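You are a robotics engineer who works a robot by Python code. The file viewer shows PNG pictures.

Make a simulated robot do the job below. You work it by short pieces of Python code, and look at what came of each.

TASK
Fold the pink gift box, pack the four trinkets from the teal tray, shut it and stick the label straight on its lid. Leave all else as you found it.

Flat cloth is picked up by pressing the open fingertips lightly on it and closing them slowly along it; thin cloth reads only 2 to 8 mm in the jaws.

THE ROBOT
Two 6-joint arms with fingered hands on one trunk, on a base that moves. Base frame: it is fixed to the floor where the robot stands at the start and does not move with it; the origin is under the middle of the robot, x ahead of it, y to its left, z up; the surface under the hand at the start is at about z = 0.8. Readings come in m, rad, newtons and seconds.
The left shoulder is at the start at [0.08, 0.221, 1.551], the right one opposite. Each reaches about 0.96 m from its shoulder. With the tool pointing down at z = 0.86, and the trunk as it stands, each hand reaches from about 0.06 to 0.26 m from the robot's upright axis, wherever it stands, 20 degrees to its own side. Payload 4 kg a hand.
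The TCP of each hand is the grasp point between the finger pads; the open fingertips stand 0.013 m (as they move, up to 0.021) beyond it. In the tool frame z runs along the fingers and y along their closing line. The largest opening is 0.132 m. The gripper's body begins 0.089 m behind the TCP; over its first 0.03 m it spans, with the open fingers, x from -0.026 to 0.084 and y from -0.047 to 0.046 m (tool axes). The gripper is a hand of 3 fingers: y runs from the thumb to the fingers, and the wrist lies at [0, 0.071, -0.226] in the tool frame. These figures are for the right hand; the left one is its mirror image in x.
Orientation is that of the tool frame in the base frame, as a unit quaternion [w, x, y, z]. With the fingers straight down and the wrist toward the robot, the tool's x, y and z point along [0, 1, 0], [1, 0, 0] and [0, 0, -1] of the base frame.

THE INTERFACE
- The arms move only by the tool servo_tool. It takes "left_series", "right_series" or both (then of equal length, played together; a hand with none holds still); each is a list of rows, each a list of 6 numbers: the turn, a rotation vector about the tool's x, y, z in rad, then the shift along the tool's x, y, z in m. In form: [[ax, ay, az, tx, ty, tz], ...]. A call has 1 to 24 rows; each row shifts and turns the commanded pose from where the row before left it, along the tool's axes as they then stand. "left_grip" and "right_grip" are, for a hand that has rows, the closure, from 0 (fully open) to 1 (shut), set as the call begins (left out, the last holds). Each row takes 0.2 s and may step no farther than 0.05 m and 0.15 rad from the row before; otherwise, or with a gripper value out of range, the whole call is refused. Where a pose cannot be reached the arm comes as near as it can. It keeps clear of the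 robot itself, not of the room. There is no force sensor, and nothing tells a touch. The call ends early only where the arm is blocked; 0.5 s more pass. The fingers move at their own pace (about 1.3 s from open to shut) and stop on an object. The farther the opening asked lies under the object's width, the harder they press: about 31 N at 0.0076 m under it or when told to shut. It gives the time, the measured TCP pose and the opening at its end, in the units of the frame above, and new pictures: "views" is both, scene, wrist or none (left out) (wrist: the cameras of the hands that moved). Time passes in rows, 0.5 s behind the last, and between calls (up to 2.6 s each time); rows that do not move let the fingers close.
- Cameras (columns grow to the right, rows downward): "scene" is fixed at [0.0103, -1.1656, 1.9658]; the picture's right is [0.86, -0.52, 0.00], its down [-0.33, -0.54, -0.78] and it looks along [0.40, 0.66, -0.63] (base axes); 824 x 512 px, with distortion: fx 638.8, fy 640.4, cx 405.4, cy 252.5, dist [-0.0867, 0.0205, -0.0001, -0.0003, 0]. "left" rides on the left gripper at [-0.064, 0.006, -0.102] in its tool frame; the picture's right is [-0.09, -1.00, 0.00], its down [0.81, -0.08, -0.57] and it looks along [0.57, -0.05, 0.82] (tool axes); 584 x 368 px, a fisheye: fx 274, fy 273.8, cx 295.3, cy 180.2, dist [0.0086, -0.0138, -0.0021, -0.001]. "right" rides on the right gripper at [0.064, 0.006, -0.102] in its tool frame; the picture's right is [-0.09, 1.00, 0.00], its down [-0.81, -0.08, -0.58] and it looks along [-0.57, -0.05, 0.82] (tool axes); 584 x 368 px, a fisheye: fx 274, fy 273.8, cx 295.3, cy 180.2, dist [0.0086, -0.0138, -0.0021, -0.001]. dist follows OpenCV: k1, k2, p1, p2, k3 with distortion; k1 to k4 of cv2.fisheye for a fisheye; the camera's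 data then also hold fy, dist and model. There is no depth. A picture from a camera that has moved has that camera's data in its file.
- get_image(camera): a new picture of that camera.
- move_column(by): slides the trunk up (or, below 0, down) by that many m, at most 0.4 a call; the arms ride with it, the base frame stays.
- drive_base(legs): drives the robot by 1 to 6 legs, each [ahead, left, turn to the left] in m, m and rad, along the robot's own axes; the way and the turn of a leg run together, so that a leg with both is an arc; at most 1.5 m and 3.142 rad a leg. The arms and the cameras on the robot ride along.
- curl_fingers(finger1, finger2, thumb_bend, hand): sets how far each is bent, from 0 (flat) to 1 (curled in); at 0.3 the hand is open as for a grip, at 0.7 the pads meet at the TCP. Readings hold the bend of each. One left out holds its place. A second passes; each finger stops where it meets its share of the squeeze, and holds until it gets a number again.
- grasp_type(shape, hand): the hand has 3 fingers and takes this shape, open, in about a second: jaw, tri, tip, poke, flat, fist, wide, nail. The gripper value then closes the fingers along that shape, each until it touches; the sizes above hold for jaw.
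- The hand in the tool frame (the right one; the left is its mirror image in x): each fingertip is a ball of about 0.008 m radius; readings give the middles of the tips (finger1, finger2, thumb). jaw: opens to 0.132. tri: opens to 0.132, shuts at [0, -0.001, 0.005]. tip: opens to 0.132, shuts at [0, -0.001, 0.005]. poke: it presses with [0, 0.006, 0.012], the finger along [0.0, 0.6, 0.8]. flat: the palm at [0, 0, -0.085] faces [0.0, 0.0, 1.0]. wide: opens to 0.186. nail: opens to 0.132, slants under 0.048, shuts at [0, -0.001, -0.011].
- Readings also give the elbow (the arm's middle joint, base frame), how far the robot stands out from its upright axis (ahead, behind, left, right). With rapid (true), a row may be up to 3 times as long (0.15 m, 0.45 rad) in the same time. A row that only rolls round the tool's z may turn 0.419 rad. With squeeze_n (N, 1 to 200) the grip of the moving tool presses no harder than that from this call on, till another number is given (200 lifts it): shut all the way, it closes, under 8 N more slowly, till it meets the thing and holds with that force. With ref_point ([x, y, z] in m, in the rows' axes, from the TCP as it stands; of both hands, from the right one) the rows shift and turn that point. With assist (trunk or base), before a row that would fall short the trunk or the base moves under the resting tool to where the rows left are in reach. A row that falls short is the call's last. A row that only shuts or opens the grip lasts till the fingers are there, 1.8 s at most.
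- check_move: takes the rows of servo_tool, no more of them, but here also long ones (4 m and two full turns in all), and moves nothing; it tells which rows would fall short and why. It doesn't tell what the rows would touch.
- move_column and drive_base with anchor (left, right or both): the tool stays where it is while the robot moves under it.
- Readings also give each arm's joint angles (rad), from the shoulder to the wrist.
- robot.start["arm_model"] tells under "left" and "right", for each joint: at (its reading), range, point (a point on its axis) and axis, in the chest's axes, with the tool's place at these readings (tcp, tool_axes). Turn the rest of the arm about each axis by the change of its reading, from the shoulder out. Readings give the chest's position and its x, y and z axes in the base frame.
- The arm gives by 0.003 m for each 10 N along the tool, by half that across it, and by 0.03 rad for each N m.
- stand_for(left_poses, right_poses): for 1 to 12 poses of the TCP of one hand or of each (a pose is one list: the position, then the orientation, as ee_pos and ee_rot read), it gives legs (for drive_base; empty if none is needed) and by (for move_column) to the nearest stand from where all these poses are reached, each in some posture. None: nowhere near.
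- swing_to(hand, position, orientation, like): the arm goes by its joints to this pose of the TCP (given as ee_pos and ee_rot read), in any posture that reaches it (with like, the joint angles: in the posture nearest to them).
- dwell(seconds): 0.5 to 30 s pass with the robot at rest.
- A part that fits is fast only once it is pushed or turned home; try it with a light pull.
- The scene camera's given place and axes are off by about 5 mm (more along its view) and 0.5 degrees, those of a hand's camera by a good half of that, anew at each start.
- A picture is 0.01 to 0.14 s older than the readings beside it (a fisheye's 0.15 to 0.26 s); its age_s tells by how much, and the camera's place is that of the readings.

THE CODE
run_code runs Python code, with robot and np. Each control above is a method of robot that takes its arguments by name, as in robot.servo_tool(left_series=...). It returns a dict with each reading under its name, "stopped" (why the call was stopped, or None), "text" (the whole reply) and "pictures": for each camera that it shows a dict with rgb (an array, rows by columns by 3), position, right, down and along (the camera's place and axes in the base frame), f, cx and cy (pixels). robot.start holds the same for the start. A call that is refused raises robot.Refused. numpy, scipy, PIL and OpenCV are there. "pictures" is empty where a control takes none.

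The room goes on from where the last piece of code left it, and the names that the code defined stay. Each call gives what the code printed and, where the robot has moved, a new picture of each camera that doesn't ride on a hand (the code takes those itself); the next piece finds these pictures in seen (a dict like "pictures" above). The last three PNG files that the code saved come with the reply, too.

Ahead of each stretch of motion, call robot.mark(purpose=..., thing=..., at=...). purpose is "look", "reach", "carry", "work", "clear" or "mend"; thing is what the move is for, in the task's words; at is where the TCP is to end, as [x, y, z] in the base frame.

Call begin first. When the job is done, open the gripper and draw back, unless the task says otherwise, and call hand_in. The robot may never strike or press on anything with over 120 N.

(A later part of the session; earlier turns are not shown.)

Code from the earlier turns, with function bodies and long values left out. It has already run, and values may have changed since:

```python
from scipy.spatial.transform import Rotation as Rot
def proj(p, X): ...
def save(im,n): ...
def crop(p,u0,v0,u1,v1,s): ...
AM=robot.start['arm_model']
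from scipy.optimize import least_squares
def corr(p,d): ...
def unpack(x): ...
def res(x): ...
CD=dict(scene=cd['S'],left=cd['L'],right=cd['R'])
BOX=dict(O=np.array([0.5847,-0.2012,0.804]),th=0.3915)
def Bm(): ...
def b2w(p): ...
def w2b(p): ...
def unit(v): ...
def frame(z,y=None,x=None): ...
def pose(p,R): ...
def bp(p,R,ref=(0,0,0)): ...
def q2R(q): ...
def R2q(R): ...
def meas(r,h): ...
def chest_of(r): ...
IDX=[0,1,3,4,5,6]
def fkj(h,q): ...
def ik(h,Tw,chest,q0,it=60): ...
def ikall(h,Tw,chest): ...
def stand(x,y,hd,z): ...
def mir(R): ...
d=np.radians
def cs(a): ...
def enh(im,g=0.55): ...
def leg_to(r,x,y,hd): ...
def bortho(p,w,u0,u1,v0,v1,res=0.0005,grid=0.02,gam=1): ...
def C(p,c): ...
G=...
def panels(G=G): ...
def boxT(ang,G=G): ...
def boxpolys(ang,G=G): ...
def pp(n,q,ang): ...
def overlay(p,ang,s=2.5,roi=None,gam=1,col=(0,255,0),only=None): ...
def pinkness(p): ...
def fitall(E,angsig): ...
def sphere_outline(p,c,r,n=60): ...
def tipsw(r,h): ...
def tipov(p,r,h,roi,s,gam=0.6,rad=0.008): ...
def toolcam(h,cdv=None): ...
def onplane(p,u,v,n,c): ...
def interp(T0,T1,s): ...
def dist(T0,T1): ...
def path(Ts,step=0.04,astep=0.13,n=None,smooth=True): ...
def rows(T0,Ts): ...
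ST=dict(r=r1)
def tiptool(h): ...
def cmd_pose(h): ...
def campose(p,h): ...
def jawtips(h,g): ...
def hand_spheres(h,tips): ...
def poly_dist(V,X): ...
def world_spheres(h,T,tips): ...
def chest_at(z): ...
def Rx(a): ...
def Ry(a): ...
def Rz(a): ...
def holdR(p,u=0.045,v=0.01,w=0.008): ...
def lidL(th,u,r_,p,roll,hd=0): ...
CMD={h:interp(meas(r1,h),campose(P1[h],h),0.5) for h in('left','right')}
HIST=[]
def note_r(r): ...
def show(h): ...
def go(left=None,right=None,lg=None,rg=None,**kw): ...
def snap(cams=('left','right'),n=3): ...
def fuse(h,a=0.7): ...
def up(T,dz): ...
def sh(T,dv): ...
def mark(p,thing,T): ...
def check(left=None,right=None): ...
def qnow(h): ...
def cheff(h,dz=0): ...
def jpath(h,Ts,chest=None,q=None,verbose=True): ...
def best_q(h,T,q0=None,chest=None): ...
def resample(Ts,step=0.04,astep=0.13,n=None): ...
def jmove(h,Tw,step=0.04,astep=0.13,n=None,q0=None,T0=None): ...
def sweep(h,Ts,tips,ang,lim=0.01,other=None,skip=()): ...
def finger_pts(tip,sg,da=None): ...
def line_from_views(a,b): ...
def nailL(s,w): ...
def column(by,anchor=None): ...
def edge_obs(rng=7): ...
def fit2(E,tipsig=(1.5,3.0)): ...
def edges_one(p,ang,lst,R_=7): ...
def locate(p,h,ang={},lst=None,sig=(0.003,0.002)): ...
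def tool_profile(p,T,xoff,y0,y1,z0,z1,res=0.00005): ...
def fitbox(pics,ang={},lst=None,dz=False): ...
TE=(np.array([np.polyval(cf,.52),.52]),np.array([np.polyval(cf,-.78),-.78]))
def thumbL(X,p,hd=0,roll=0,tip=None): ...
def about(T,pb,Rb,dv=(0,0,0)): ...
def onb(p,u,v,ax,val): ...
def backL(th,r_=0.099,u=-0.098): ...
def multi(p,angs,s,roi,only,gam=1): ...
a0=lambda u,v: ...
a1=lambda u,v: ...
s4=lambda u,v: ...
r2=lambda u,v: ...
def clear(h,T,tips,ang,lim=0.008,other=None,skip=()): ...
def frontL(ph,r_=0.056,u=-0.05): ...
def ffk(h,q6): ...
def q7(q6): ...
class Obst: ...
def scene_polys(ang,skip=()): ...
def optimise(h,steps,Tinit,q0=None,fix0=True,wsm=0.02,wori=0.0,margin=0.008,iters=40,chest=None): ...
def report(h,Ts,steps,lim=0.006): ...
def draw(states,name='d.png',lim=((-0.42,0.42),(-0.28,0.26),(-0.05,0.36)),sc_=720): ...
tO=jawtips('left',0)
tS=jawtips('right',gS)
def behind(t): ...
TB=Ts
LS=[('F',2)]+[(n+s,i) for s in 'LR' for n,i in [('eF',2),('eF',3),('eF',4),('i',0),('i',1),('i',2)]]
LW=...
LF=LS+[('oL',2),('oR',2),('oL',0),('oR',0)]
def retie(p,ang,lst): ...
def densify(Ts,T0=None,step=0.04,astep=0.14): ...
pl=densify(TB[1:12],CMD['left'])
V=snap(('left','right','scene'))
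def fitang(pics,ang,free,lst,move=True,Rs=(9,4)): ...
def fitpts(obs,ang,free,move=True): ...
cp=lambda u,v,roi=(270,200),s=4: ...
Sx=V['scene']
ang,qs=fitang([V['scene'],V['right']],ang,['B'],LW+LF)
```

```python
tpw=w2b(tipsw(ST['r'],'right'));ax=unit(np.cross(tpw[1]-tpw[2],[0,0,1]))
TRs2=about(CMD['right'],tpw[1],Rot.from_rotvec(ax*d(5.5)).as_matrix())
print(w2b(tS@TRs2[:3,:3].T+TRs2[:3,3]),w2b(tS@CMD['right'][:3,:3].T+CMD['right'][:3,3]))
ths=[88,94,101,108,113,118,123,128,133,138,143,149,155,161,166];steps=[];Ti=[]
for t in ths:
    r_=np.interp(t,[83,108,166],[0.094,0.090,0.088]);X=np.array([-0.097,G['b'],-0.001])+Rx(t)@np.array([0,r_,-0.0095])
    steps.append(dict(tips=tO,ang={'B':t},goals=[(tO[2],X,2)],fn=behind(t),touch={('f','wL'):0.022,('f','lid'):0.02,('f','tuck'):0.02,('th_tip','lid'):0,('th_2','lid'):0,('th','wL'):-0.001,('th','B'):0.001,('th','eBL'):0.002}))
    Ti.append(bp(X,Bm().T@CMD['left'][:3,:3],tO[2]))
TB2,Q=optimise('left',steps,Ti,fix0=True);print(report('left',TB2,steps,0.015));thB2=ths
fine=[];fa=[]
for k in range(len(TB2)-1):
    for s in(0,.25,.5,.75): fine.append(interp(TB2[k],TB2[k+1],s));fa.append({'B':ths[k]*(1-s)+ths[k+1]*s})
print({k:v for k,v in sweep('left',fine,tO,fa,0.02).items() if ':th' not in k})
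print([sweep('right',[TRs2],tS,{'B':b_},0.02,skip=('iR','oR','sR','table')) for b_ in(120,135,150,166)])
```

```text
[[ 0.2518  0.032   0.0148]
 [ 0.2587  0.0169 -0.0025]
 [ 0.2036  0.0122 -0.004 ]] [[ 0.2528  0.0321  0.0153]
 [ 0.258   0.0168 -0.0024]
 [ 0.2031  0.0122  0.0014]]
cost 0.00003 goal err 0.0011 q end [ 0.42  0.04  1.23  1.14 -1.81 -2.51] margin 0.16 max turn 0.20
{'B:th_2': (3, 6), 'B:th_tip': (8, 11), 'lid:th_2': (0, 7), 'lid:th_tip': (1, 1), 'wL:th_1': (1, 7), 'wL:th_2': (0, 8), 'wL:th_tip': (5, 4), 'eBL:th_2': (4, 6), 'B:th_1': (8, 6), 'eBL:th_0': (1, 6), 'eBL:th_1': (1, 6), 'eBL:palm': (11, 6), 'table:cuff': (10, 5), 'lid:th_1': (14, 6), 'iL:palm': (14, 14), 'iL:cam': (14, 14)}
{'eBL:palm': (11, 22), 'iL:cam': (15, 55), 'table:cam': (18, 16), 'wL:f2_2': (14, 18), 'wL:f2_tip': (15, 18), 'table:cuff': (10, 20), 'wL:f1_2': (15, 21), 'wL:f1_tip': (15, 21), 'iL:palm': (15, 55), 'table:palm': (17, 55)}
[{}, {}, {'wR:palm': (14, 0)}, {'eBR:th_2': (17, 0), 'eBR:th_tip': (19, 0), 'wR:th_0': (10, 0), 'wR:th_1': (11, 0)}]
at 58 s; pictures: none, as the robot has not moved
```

```python
def optimise(h,steps,Tinit,q0=None,fix0=True,wsm=0.02,wori=0.0,margin=0.008,iters=40,chest=None,body=0.03,cam=0.018):
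    ch=cheff(h) if chest is None else chest;Wb_=np.linalg.inv(pose(BOX['O'],Bm()))@ch;rg=np.array(AM[h]['range'])[IDX];q=qnow(h) if q0 is None else q0;qs=q[IDX].copy();X0=[]
    for T in Tinit: q=ik(h,T,ch,q)[0];X0.append(q[IDX])
    e=w2b([np.r_[t,0.8] for t in TE]);ec=np.polyfit(e[:,0],e[:,1],1);pre=[]
    for s in steps:
        nm,c,rad=hand_spheres(h,s['tips']);ob=Obst(scene_polys(s['ang'],s.get('skip',())))
        mg=np.full((len(nm),len(ob.names)),margin)
        for j,o in enumerate(ob.names):
            if o in('card','disp','disp2','tray'): mg[:,j]=0.025
        for (pf_,pn_),val in s.get('touch',{}).items():
            for i,n in enumerate(nm):
                for j,o in enumerate(ob.names):
                    if n.startswith(pf_) and o.startswith(pn_): mg[i,j]=val
        oc=None
        if s.get('other') is not None: _,c2,r2=world_spheres(*s['other']);oc=(w2b(c2),r2)
        pre.append((c,rad,ob,mg,oc,np.array([s.get('tabletip',0.006) if n[:2] in('f1','f2','th') else (body if n=='cuff' else cam) for n in nm])))
    def rk(k,q6):
        s=steps[k];c,rad,ob,mg,oc,tm=pre[k];T,el=ffk(h,q6);T=Wb_@T;R=T[:3,:3];cb=c@R.T+T[:3,3];out=[]
        for tp,bpnt,wt in s.get('goals',[]): out.append((R@np.asarray(tp)+T[:3,3]-bpnt)*wt)
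        if 'R' in s: out.append(Rot.from_matrix(R@s['R'].T).as_rotvec()*s.get('wR',wori))
        if 'fn' in s: out.append(np.atleast_1d(s['fn'](T)))
        out.append(np.maximum(0,mg-(ob.dist(cb)-rad[:,None])).max(1)*0.5)
        dep=cb[:,1]-np.polyval(ec,cb[:,0]);hz=cb[:,2]+0.003
        out.append(np.maximum(0,tm-(np.where(dep>0,hz,np.hypot(dep,np.maximum(hz,0)))-rad))*0.5)
        if oc is not None: out.append(np.maximum(0,s.get('omargin',0.015)-((np.linalg.norm(cb[:,None]-oc[0][None],axis=2)-oc[1]).min(1)-rad))*0.5)
        out.append(np.maximum(0,0.18-np.minimum(q6-rg[:,0],rg[:,1]-q6))*0.1);out.append([max(0,0.62-q6[2])*0.1,max(0,0.25-abs(q6[4]))*0.05])
        return np.concatenate(out)
    n=len(steps);wq=np.array([1.5,1.5,1.2,.6,.8,.6])*wsm
    def sm(Q):
        Qa=np.vstack([qs,Q]) if fix0 else Q
        return np.r_[(np.diff(Qa,axis=0)*wq*0.5).ravel(),(np.diff(Qa,2,axis=0)*wq).ravel()]
    S0=sm(np.zeros((n,6)));JS=np.stack([sm(np.eye(6*n)[i].reshape(n,6))-S0 for i in range(6*n)],1)
    def f(x): Q=x.reshape(n,6);return np.concatenate([rk(k,Q[k]) for k in range(n)]+[sm(Q)])
    def jac(x):
        Q=x.reshape(n,6);bl_=[]
        for k in range(n):
            r0=rk(k,Q[k]);J=np.zeros((len(r0),6*n))
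            for j in range(6): J[:,6*k+j]=(rk(k,Q[k]+1e-4*np.eye(6)[j])-r0)/1e-4
            bl_.append(J)
        return np.vstack(bl_+[JS])
    so=least_squares(f,np.array(X0).ravel(),jac,max_nfev=iters);Q=so.x.reshape(n,6)
    Ts=[ch@ffk(h,q6)[0] for q6 in Q]
    ge=max([np.linalg.norm((w2b(T[:3,:3]@np.asarray(g[0])+T[:3,3])-g[1])*(np.asarray(g[2])>0)) for T,s in zip(Ts,steps) for g in s.get('goals',[])[:1]] or [0])
    print('cost %.5f'%so.cost,'goal err %.4f'%ge,'q end',Q[-1].round(2),'margin %.2f'%np.minimum(Q-rg[:,0],rg[:,1]-Q).min(),'max turn %.2f'%max([dist(a,b_)[1] for a,b_ in zip(Ts,Ts[1:])] or [0]))
    return Ts,Q
TB2,Q=optimise('left',steps,Ti,fix0=True,body=0.04,wsm=0.04);print(report('left',TB2,steps,0.015))
fine=[];fa=[]
for k in range(len(TB2)-1):
    for s in(0,.25,.5,.75): fine.append(interp(TB2[k],TB2[k+1],s));fa.append({'B':ths[k]*(1-s)+ths[k+1]*s})
print({k:v for k,v in sweep('left',fine,tO,fa,0.03).items() if ':th' not in k})
draw([({'B':ths[k]},[('left',TB2[k],tO),('right',TRs2,tS)]) for k in(0,5,9,14)])
```

```text
cost 0.00008 goal err 0.0022 q end [ 0.39  0.02  1.34  1.05 -1.82 -2.31] margin 0.17 max turn 0.21
{'B:th_2': (4, 7), 'B:th_tip': (8, 11), 'lid:th_2': (0, 7), 'lid:th_tip': (1, 1), 'wL:th_1': (0, 9), 'wL:th_2': (0, 8), 'wL:th_tip': (4, 5), 'eBL:th_2': (5, 7), 'eBL:th_1': (3, 7), 'B:th_1': (9, 7), 'eBL:th_0': (4, 7), 'lid:th_1': (15, 7)}
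{'wL:f2_0': (29, 0), 'wL:f2_1': (20, 17), 'disp:cuff': (21, 10), 'wL:f2_2': (12, 18), 'eBL:palm': (17, 24), 'iL:cam': (26, 16), 'wL:f2_tip': (15, 18), 'table:cam': (28, 16), 'wL:f1_1': (22, 21), 'wL:f1_2': (12, 22), 'wL:f1_tip': (14, 22), 'iL:palm': (27, 54), 'table:palm': (29, 54)}
at 58 s; pictures: d.png
```

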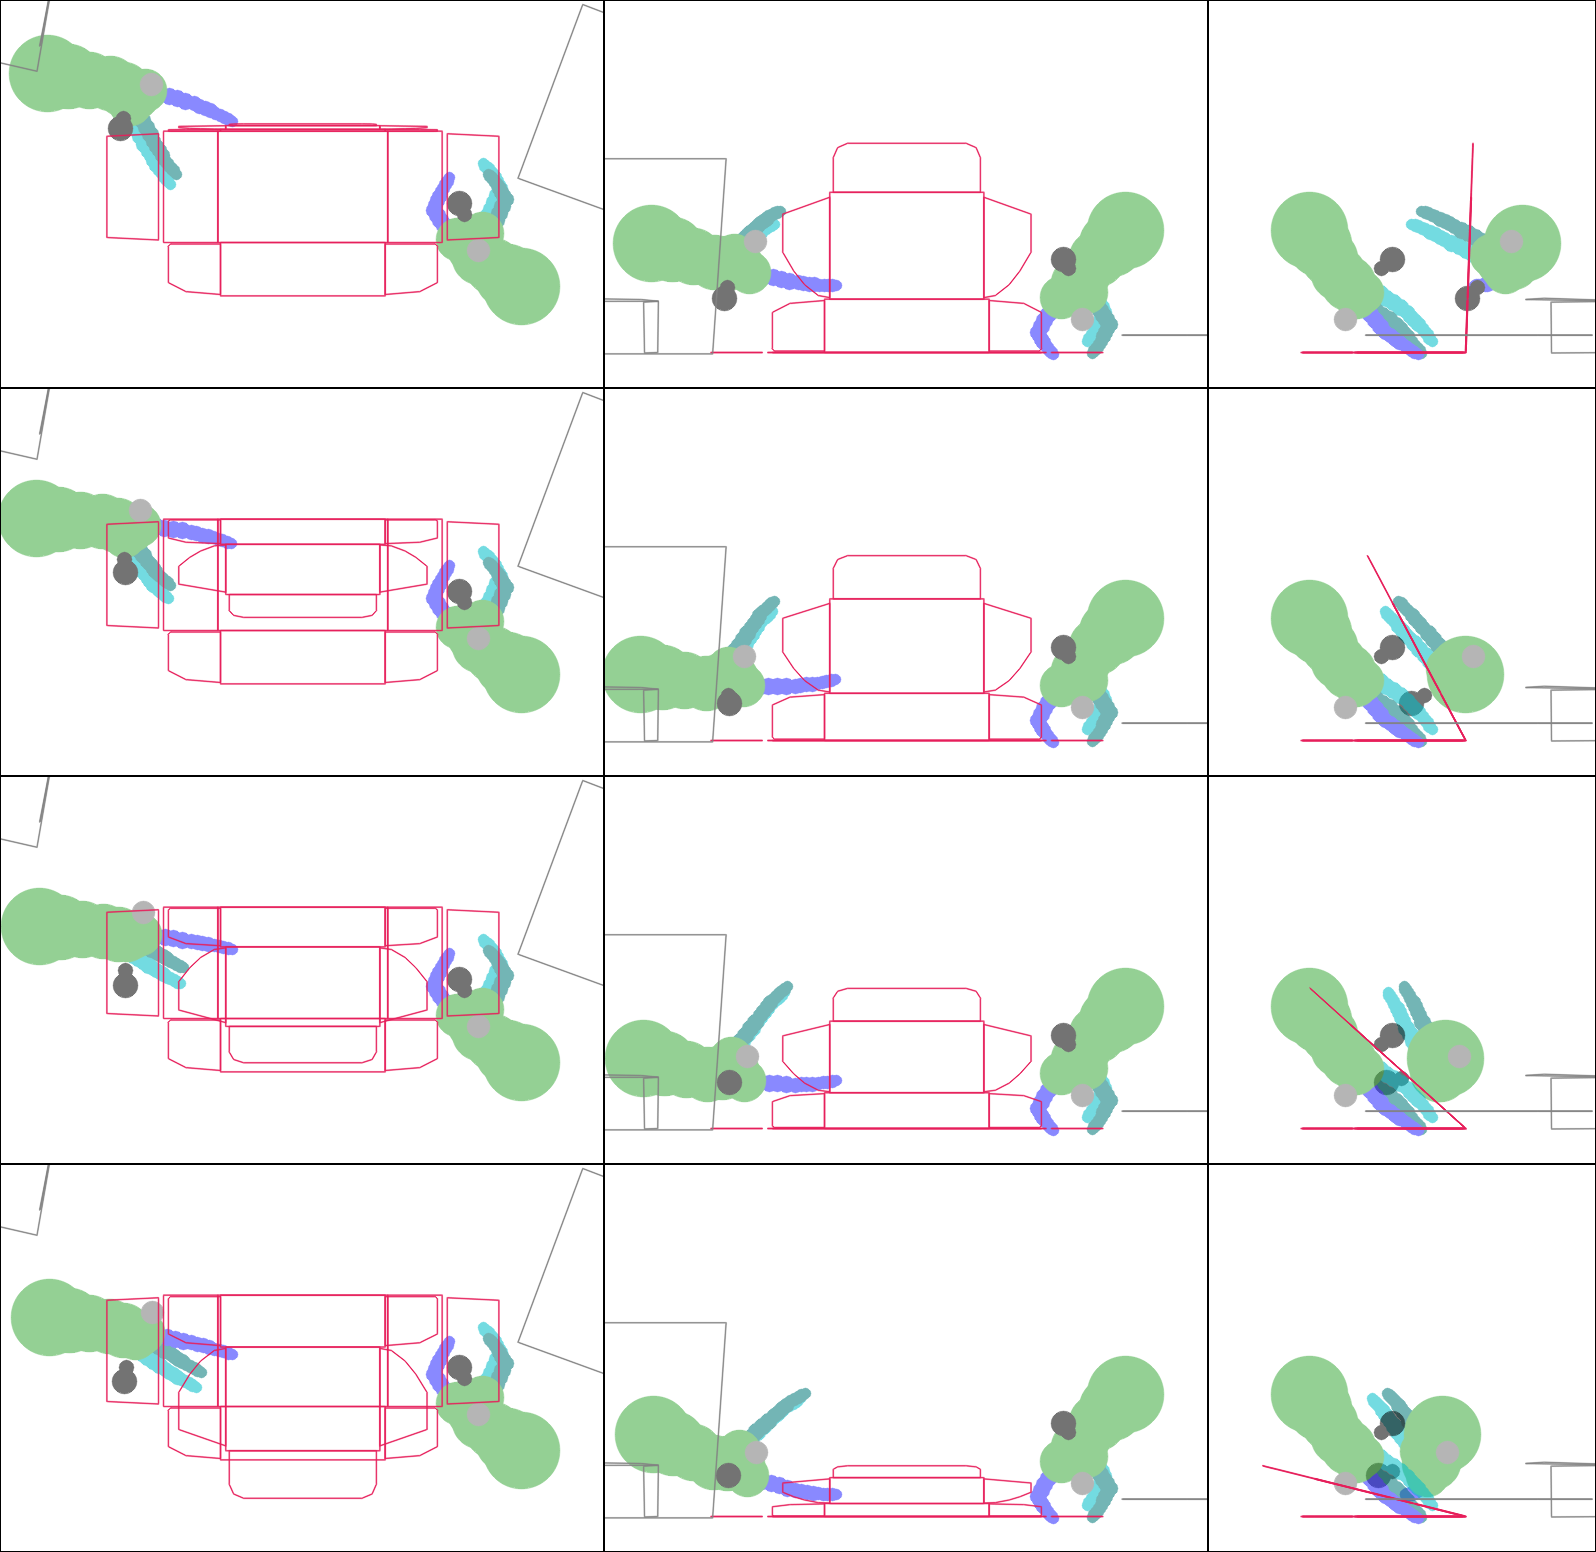

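```python
mark('mend','pink gift box',TB2[3])
pr=path([CMD['right'],TRs2],n=2);pl=[CMD['left']]*2+densify(TB2[:4],CMD['left'])
go(pl,pr)
V=snap(('left','right','scene'))
ang,qs=fitang([V['scene'],V['right']],{'B':108},['B'],LF)
save(overlay(qs[0],{'B':108},4,(250,200,530,450)),'b.png')
save(np.vstack([overlay(V['left'],{'B':108},2),overlay(qs[1],{'B':108},2)]),'a.png')
```

```text
left t 60.1 tcp [-0.1444  0.0151  0.1283] err mm [-1.2 -0.   0.5] deg [ 0.1 -0.3  0.3] gap 0.1321 q [ 0.4   0.17  1.17  1.32 -1.79 -2.82] 
   tips tool [[-12.8, 74.2, 4.9], [12.3, 73.9, 5.4], [-0.3, -74.3, 4.9]] box [[-185.1, -40.4, 159.3], [-180.4, -26.3, 179.6], [-97.9, 57.7, 88.7]]
right t 60.1 tcp [0.2278 0.0144 0.0139] err mm [-2.2 -0.7  9.7] deg [0.7 1.3 0.4] gap 0.0361 q [ 0.35 -0.26  1.8   0.91 -1.48  0.4 ] 
   tips tool [[12.2, 26.6, 5.6], [-12.8, 26.7, 6.0], [0.1, -26.2, 4.2]] box [[249.7, 31.9, 23.9], [256.7, 16.8, 5.4], [202.5, 12.0, 6.4]]
box [ 0.4636 -0.1955  0.8059] 17.21 {'B': 108.0} [99, 16]
at 60 s; pictures: scene, b.png, a.png
```

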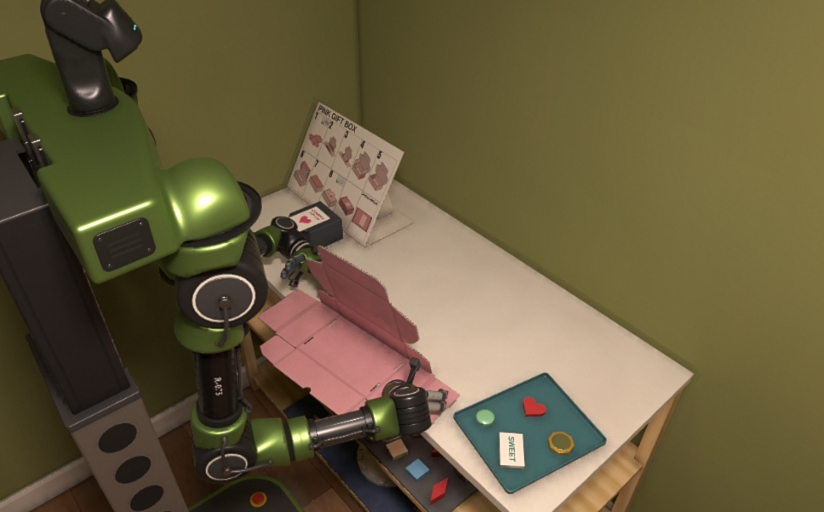

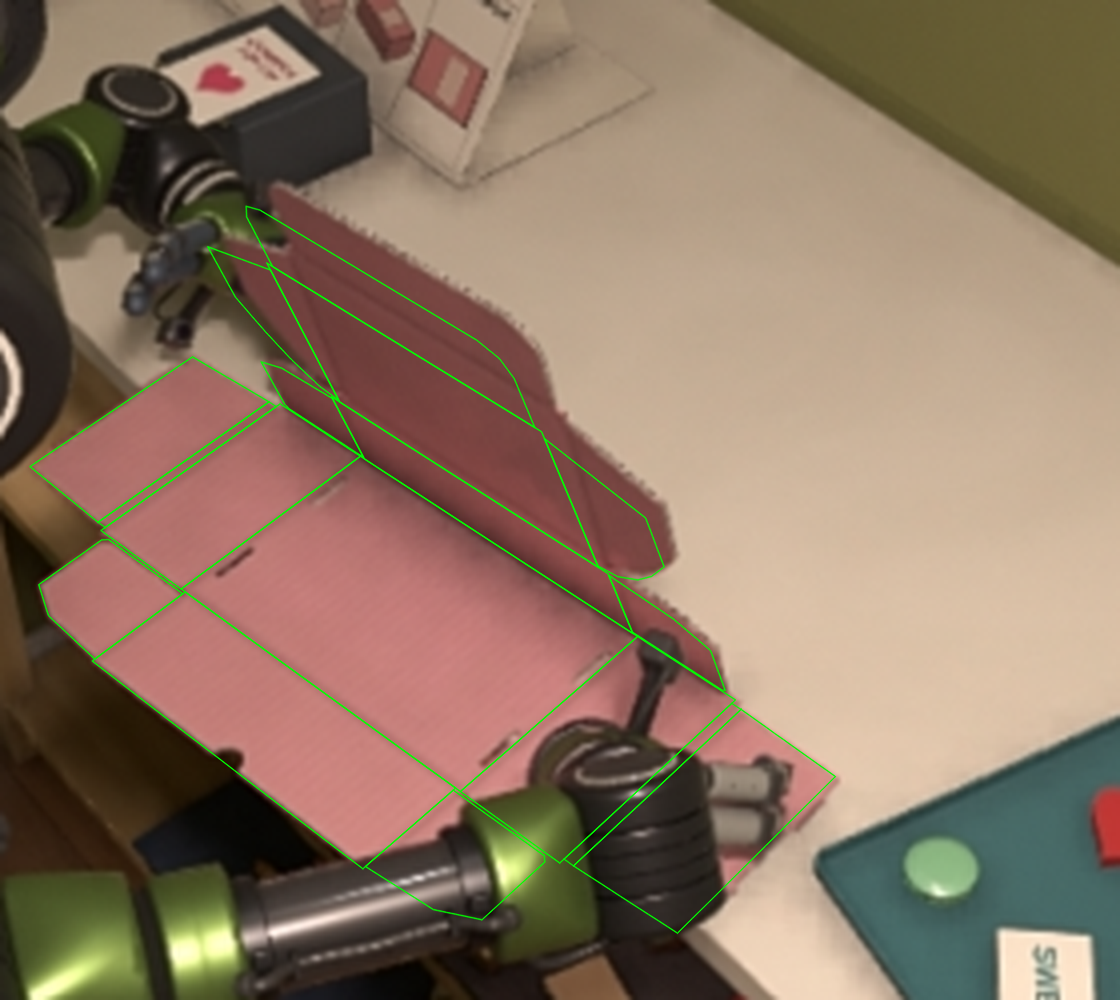

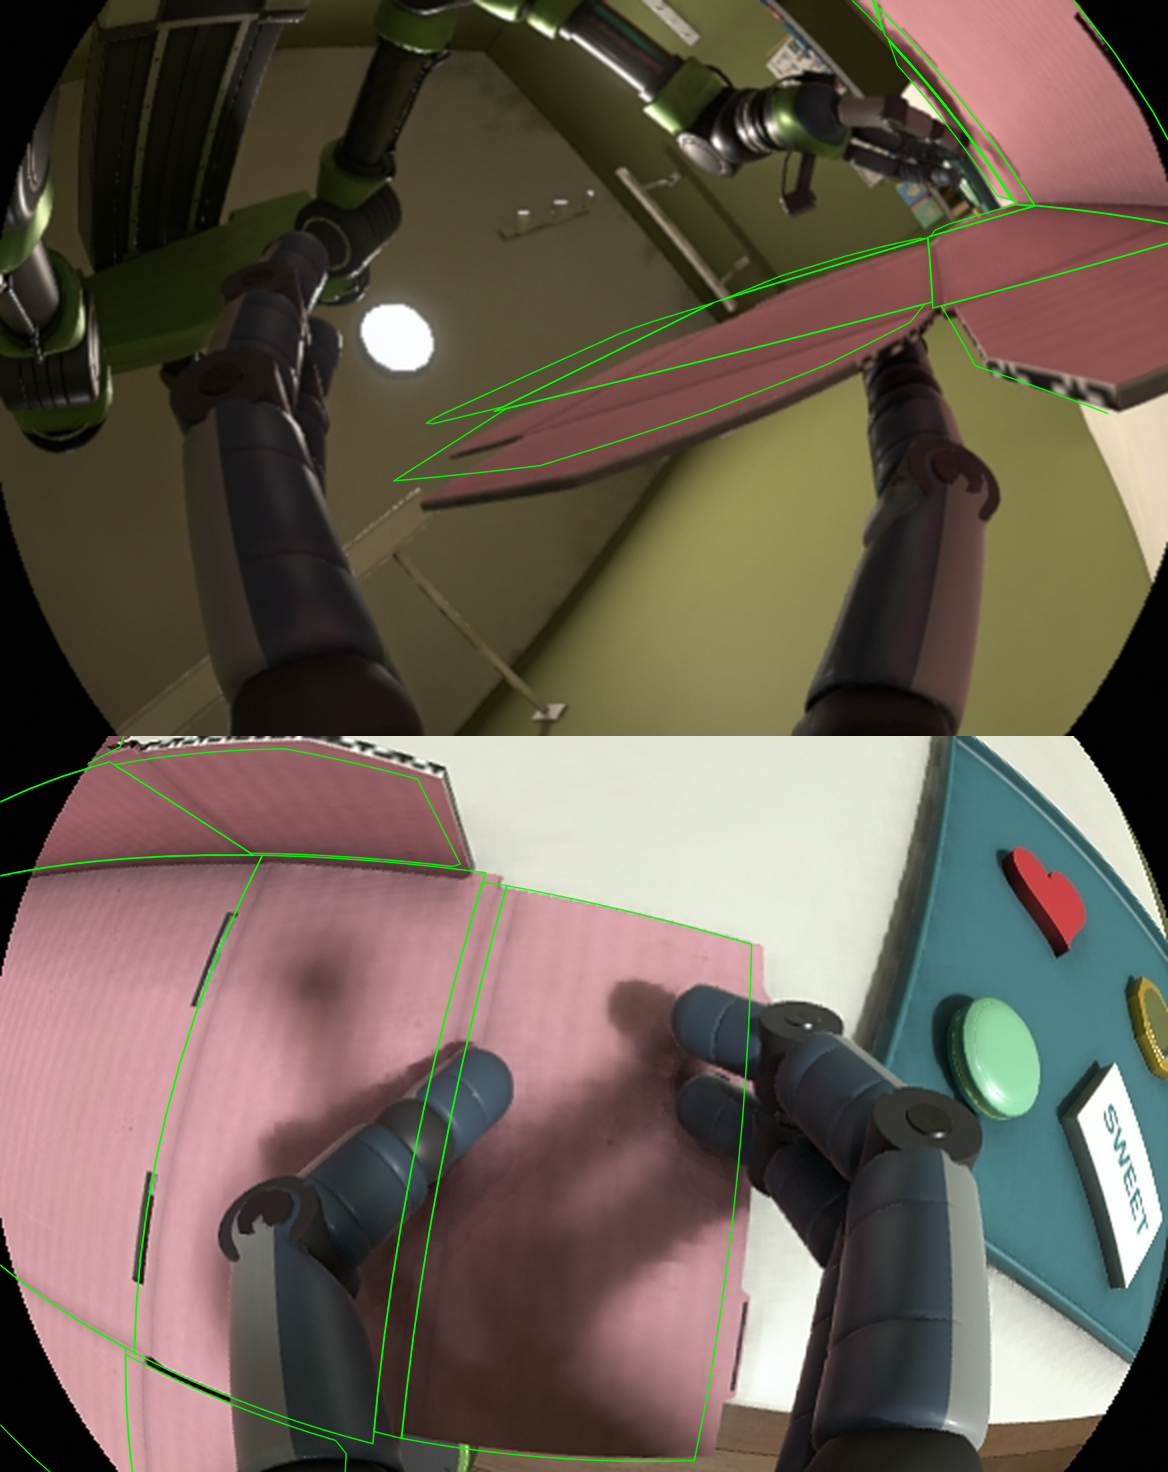

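```python
TB2=[sh(T,[0,-0.003,0]) for T in TB2]
pl=densify(TB2[4:],CMD['left'])
mark('work','pink gift box',pl[-1])
go(pl)
V=snap(('left','right','scene'))
save(overlay(V['scene'],{'B':164},4,(250,200,530,450)),'b.png')
save(np.vstack([overlay(V['left'],{'B':164},2),overlay(V['right'],{'B':164},2)]),'a.png')
```

```text
left t 63.4 tcp [-0.1225 -0.0237  0.103 ] err mm [-2.  -1.5  5.5] deg [ 0.5 -1.   0.2] gap 0.1321 q [ 0.4   0.01  1.36  1.06 -1.82 -2.31] 
   tips tool [[-12.8, 74.2, 4.9], [12.3, 73.9, 5.4], [-0.1, -69.5, 7.3]] box [[-146.8, -55.0, 167.2], [-139.0, -32.7, 175.7], [-92.6, -9.8, 41.4]]
at 64 s; pictures: scene, b.png, a.png
```

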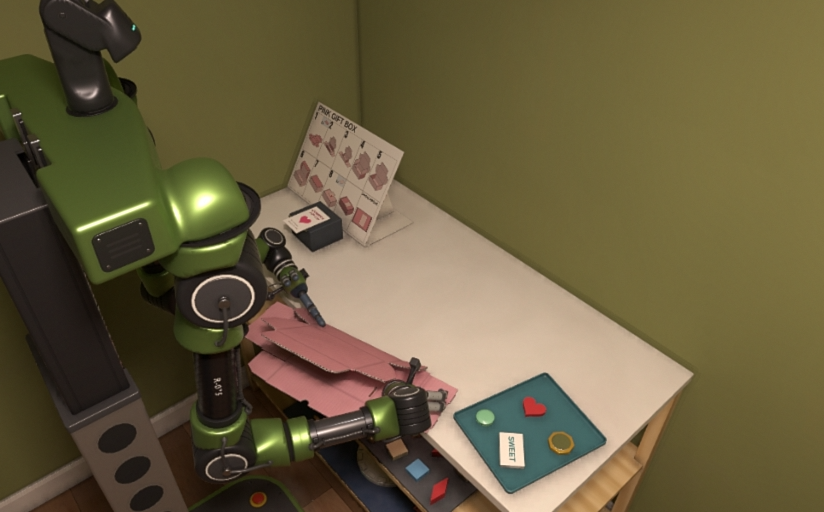

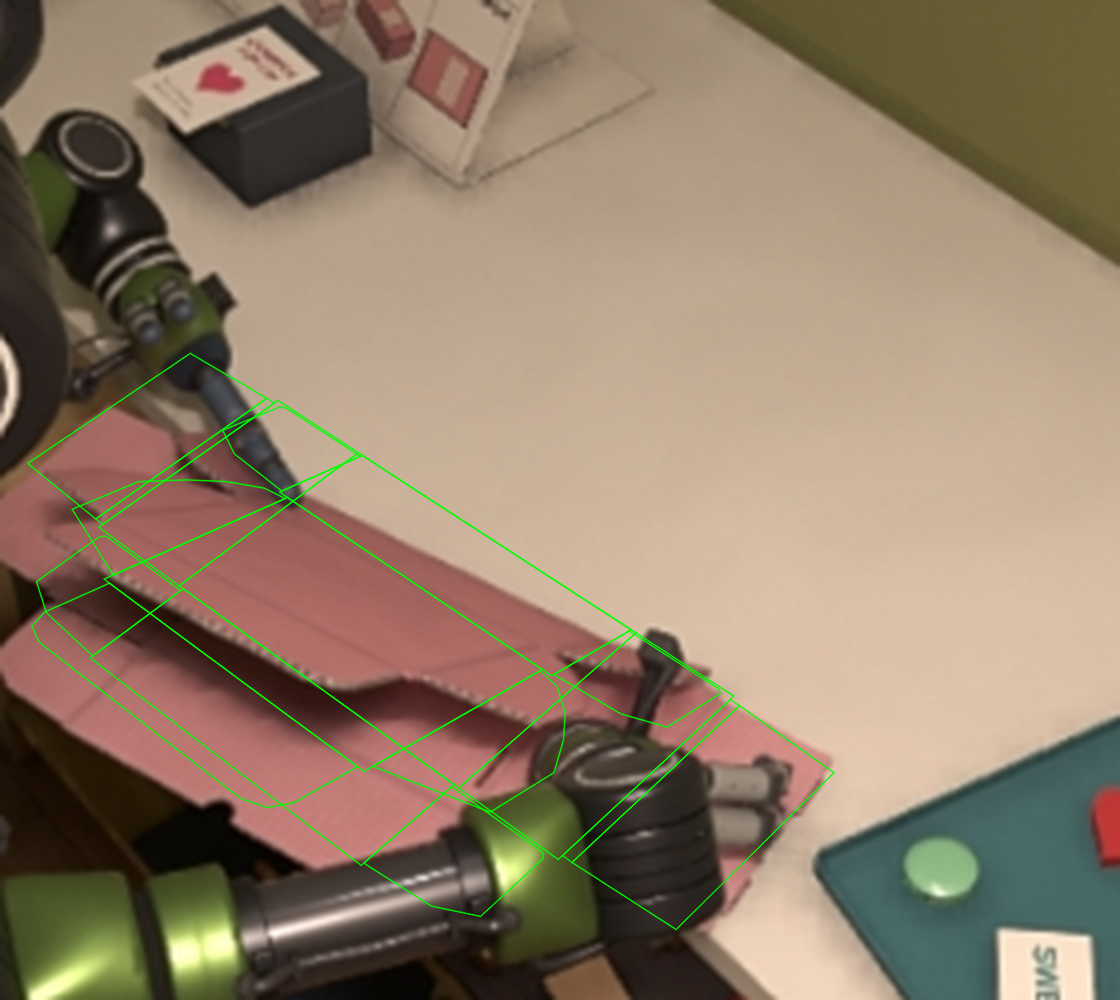

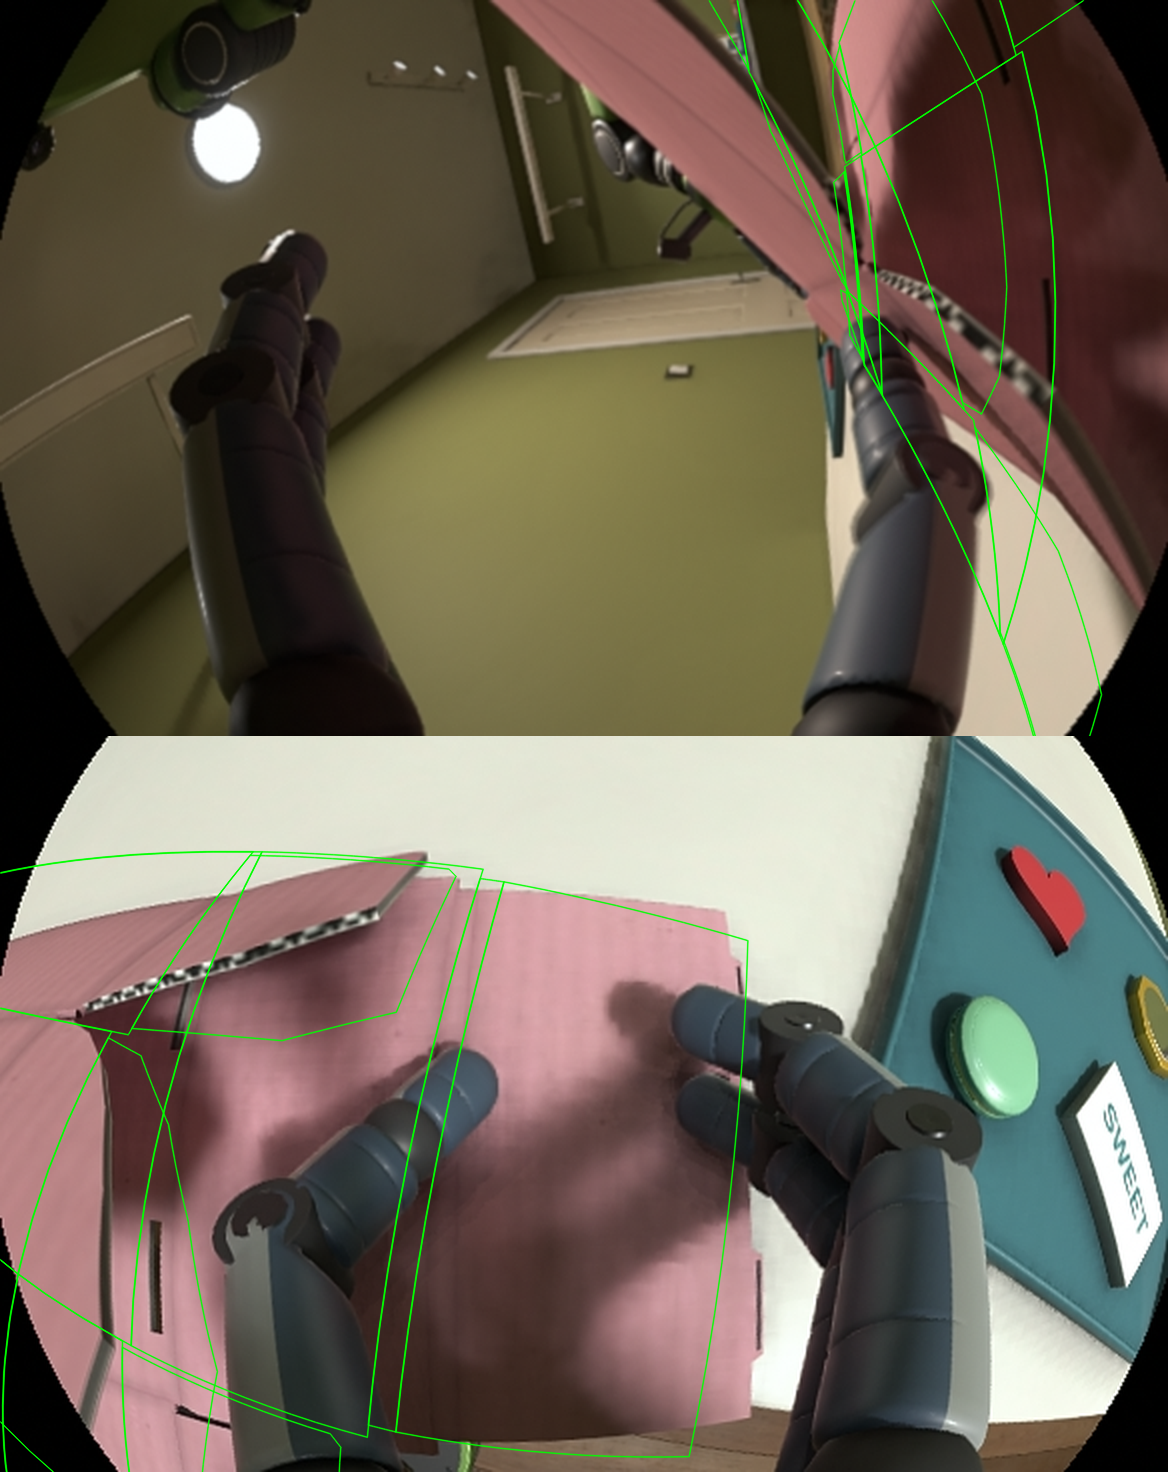

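```python
Sx=V['scene'];Rx_=V['right']
save(enh(crop(Sx,240,290,470,440,7),0.8),'a.png')
save(enh(crop(Rx_,0,30,300,368,4),0.9),'b.png')
```

```text
at 64 s; pictures: a.png, b.png
```

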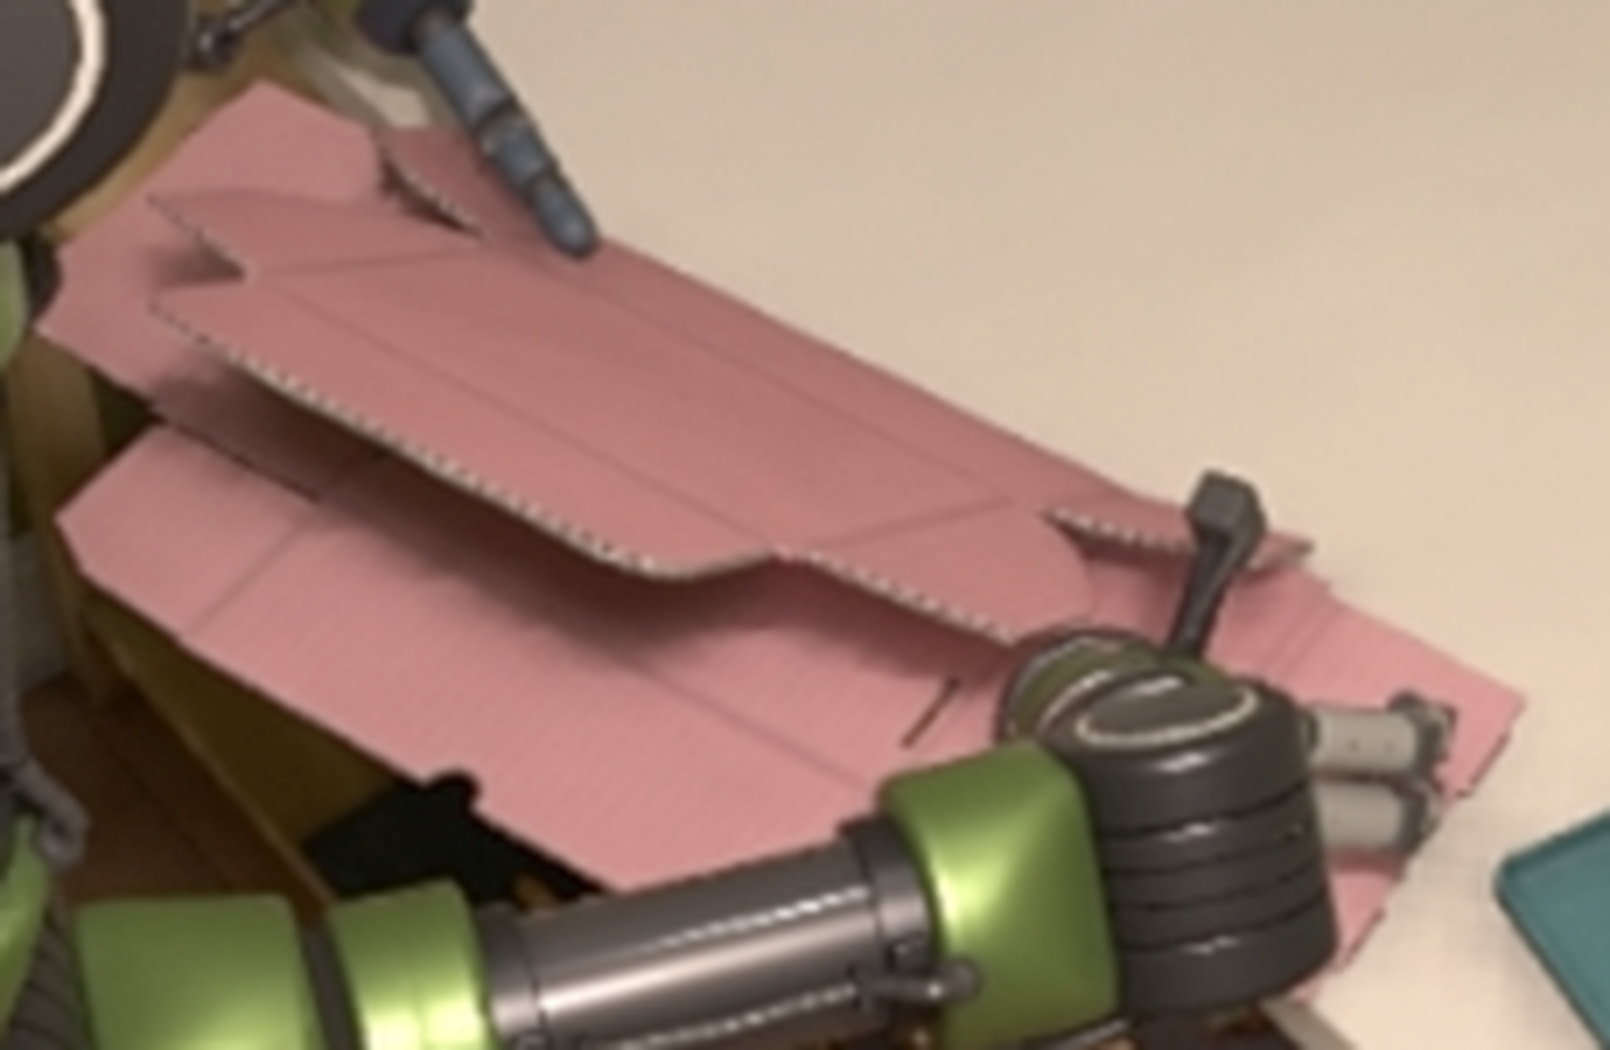

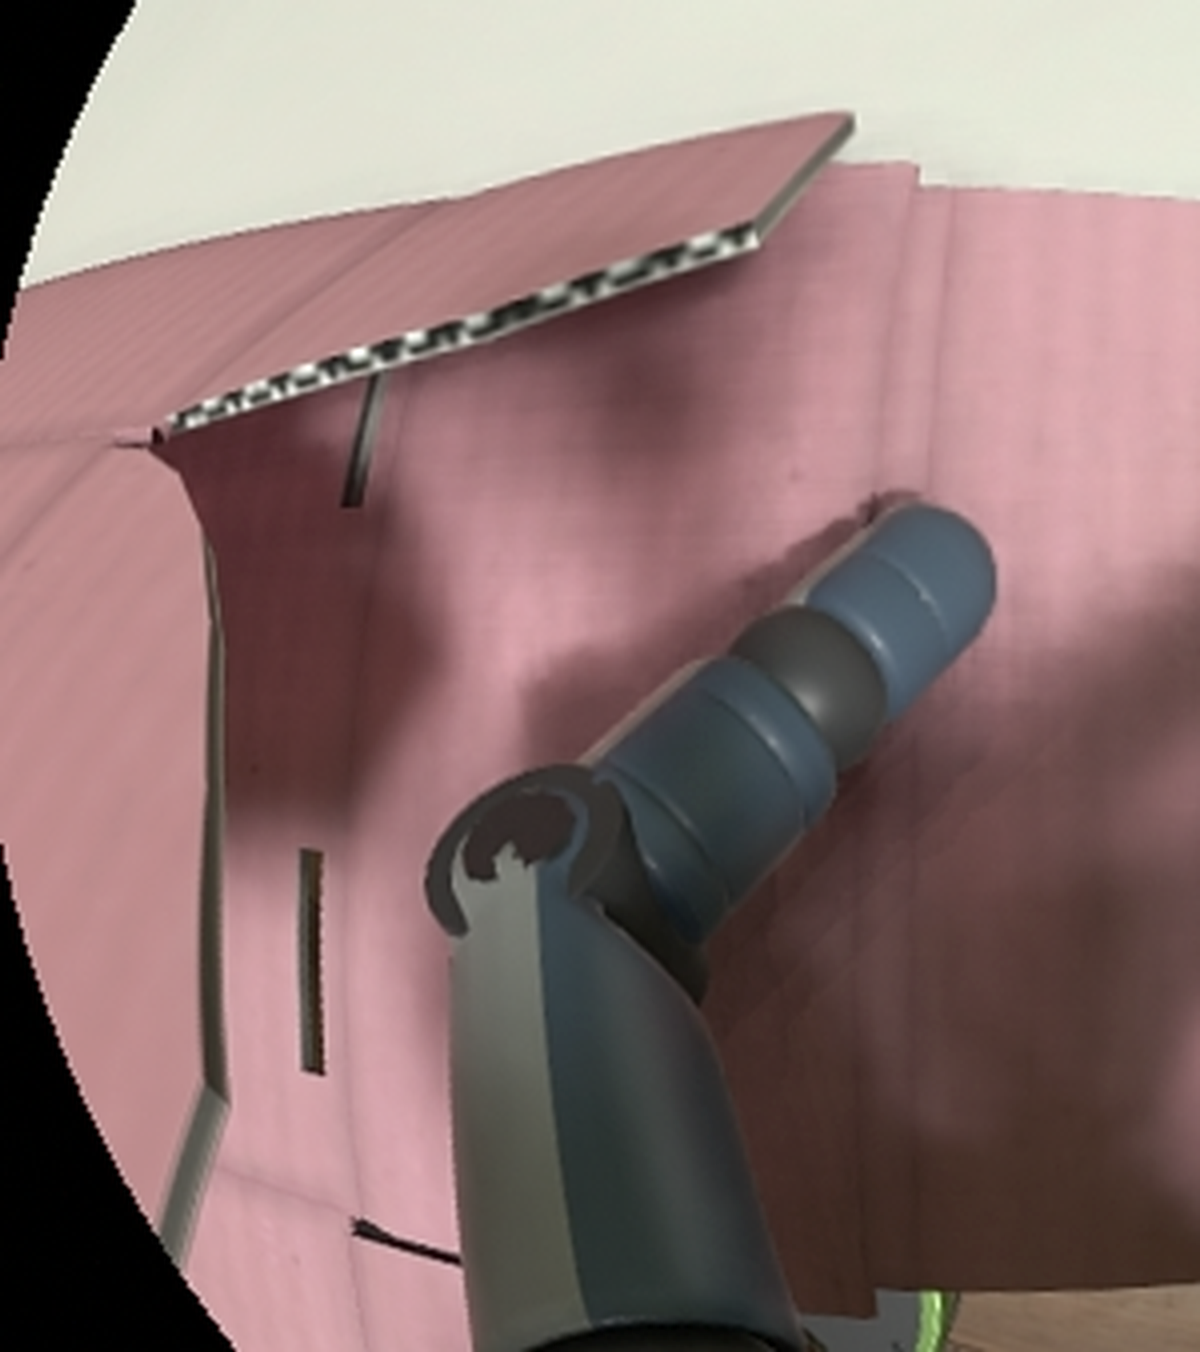

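```python
ca=lambda u,v:cp(u,v,(240,290),7);cb_=lambda u,v:cp(u,v,(0,30),4);t_=G['b']+G['H']
ob=[(Sx,'iL',(-G['ie'],0.0705),ca(260,82)),(Sx,'iL',(-G['ie'],-0.0705),ca(37,327)),(Sx,'eFL',(-G['ee'],-(t_-.0185)),ca(56,517)),(Sx,'F',(-G['ae'],-t_),ca(180,640)),(Sx,'iR',(G['ie'],0.0705),ca(1526,695)),(Sx,'oR',(G['s1'],G['b']),ca(1330,585)),
 (Sx,'wL',(-G['we'],0.2695),ca(149,198)),(Sx,'lid',(G['al'],G['lid']),ca(778,550)),(Sx,'lid',(G['al'],t_),ca(1015,503)),
 (Rx_,'oR',(G['s1'],G['b']),cb_(920,163)),(Rx_,'oR',(G['s1'],-G['b']),cb_(876,1316)),(Rx_,'iR',(G['ie'],0.0705),np.array([725/2,(911-736)/2])),(Rx_,'iR',(G['ie'],-0.0705),np.array([751/2,(1417-736)/2])),
 (Rx_,'B',(G['ae'],t_),cb_(160,436)),(Rx_,'wR',(G['we'],0.2695),cb_(215,1095)),(Rx_,'eBR',(G['ee'],t_-.0185),cb_(757,238)),(Rx_,'eBR',(G['ee'],G['b']+.005),cb_(852,120))]
ang=fitpts(ob,{'B':138,'eBR':-10},['B','lid','eBR'])
save(overlay(Sx,ang,7,(240,290,470,440)),'a.png');save(np.vstack([overlay(V['left'],ang,2),overlay(Rx_,ang,2)]),'b.png')
print(w2b(tipsw(ST['r'],'left')),w2b(tipsw(ST['r'],'right')),w2b([np.r_[t,0.8] for t in TE]))
```

```text
box [ 0.4359 -0.2118  0.8059] 25.92 {'B': 143.6, 'eBR': -6.5, 'lid': -1.0} res [    0.7     5.7     1.1     1.4     0.7     0.6     0.5     2.7     0.6     1.8     2.6     1.7     1.      1.5 14395.3     1.4     3. ]
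[[-0.156  -0.0001  0.1672]
 [-0.1449  0.0208  0.1757]
 [-0.0955  0.0364  0.0414]] [[0.2541 0.0238 0.026 ]
 [0.2585 0.0078 0.0074]
 [0.2005 0.0111 0.0084]] [[-0.7007  0.2325 -0.0059]
 [ 0.5582 -0.1513 -0.0059]]
at 64 s; pictures: a.png, b.png
```

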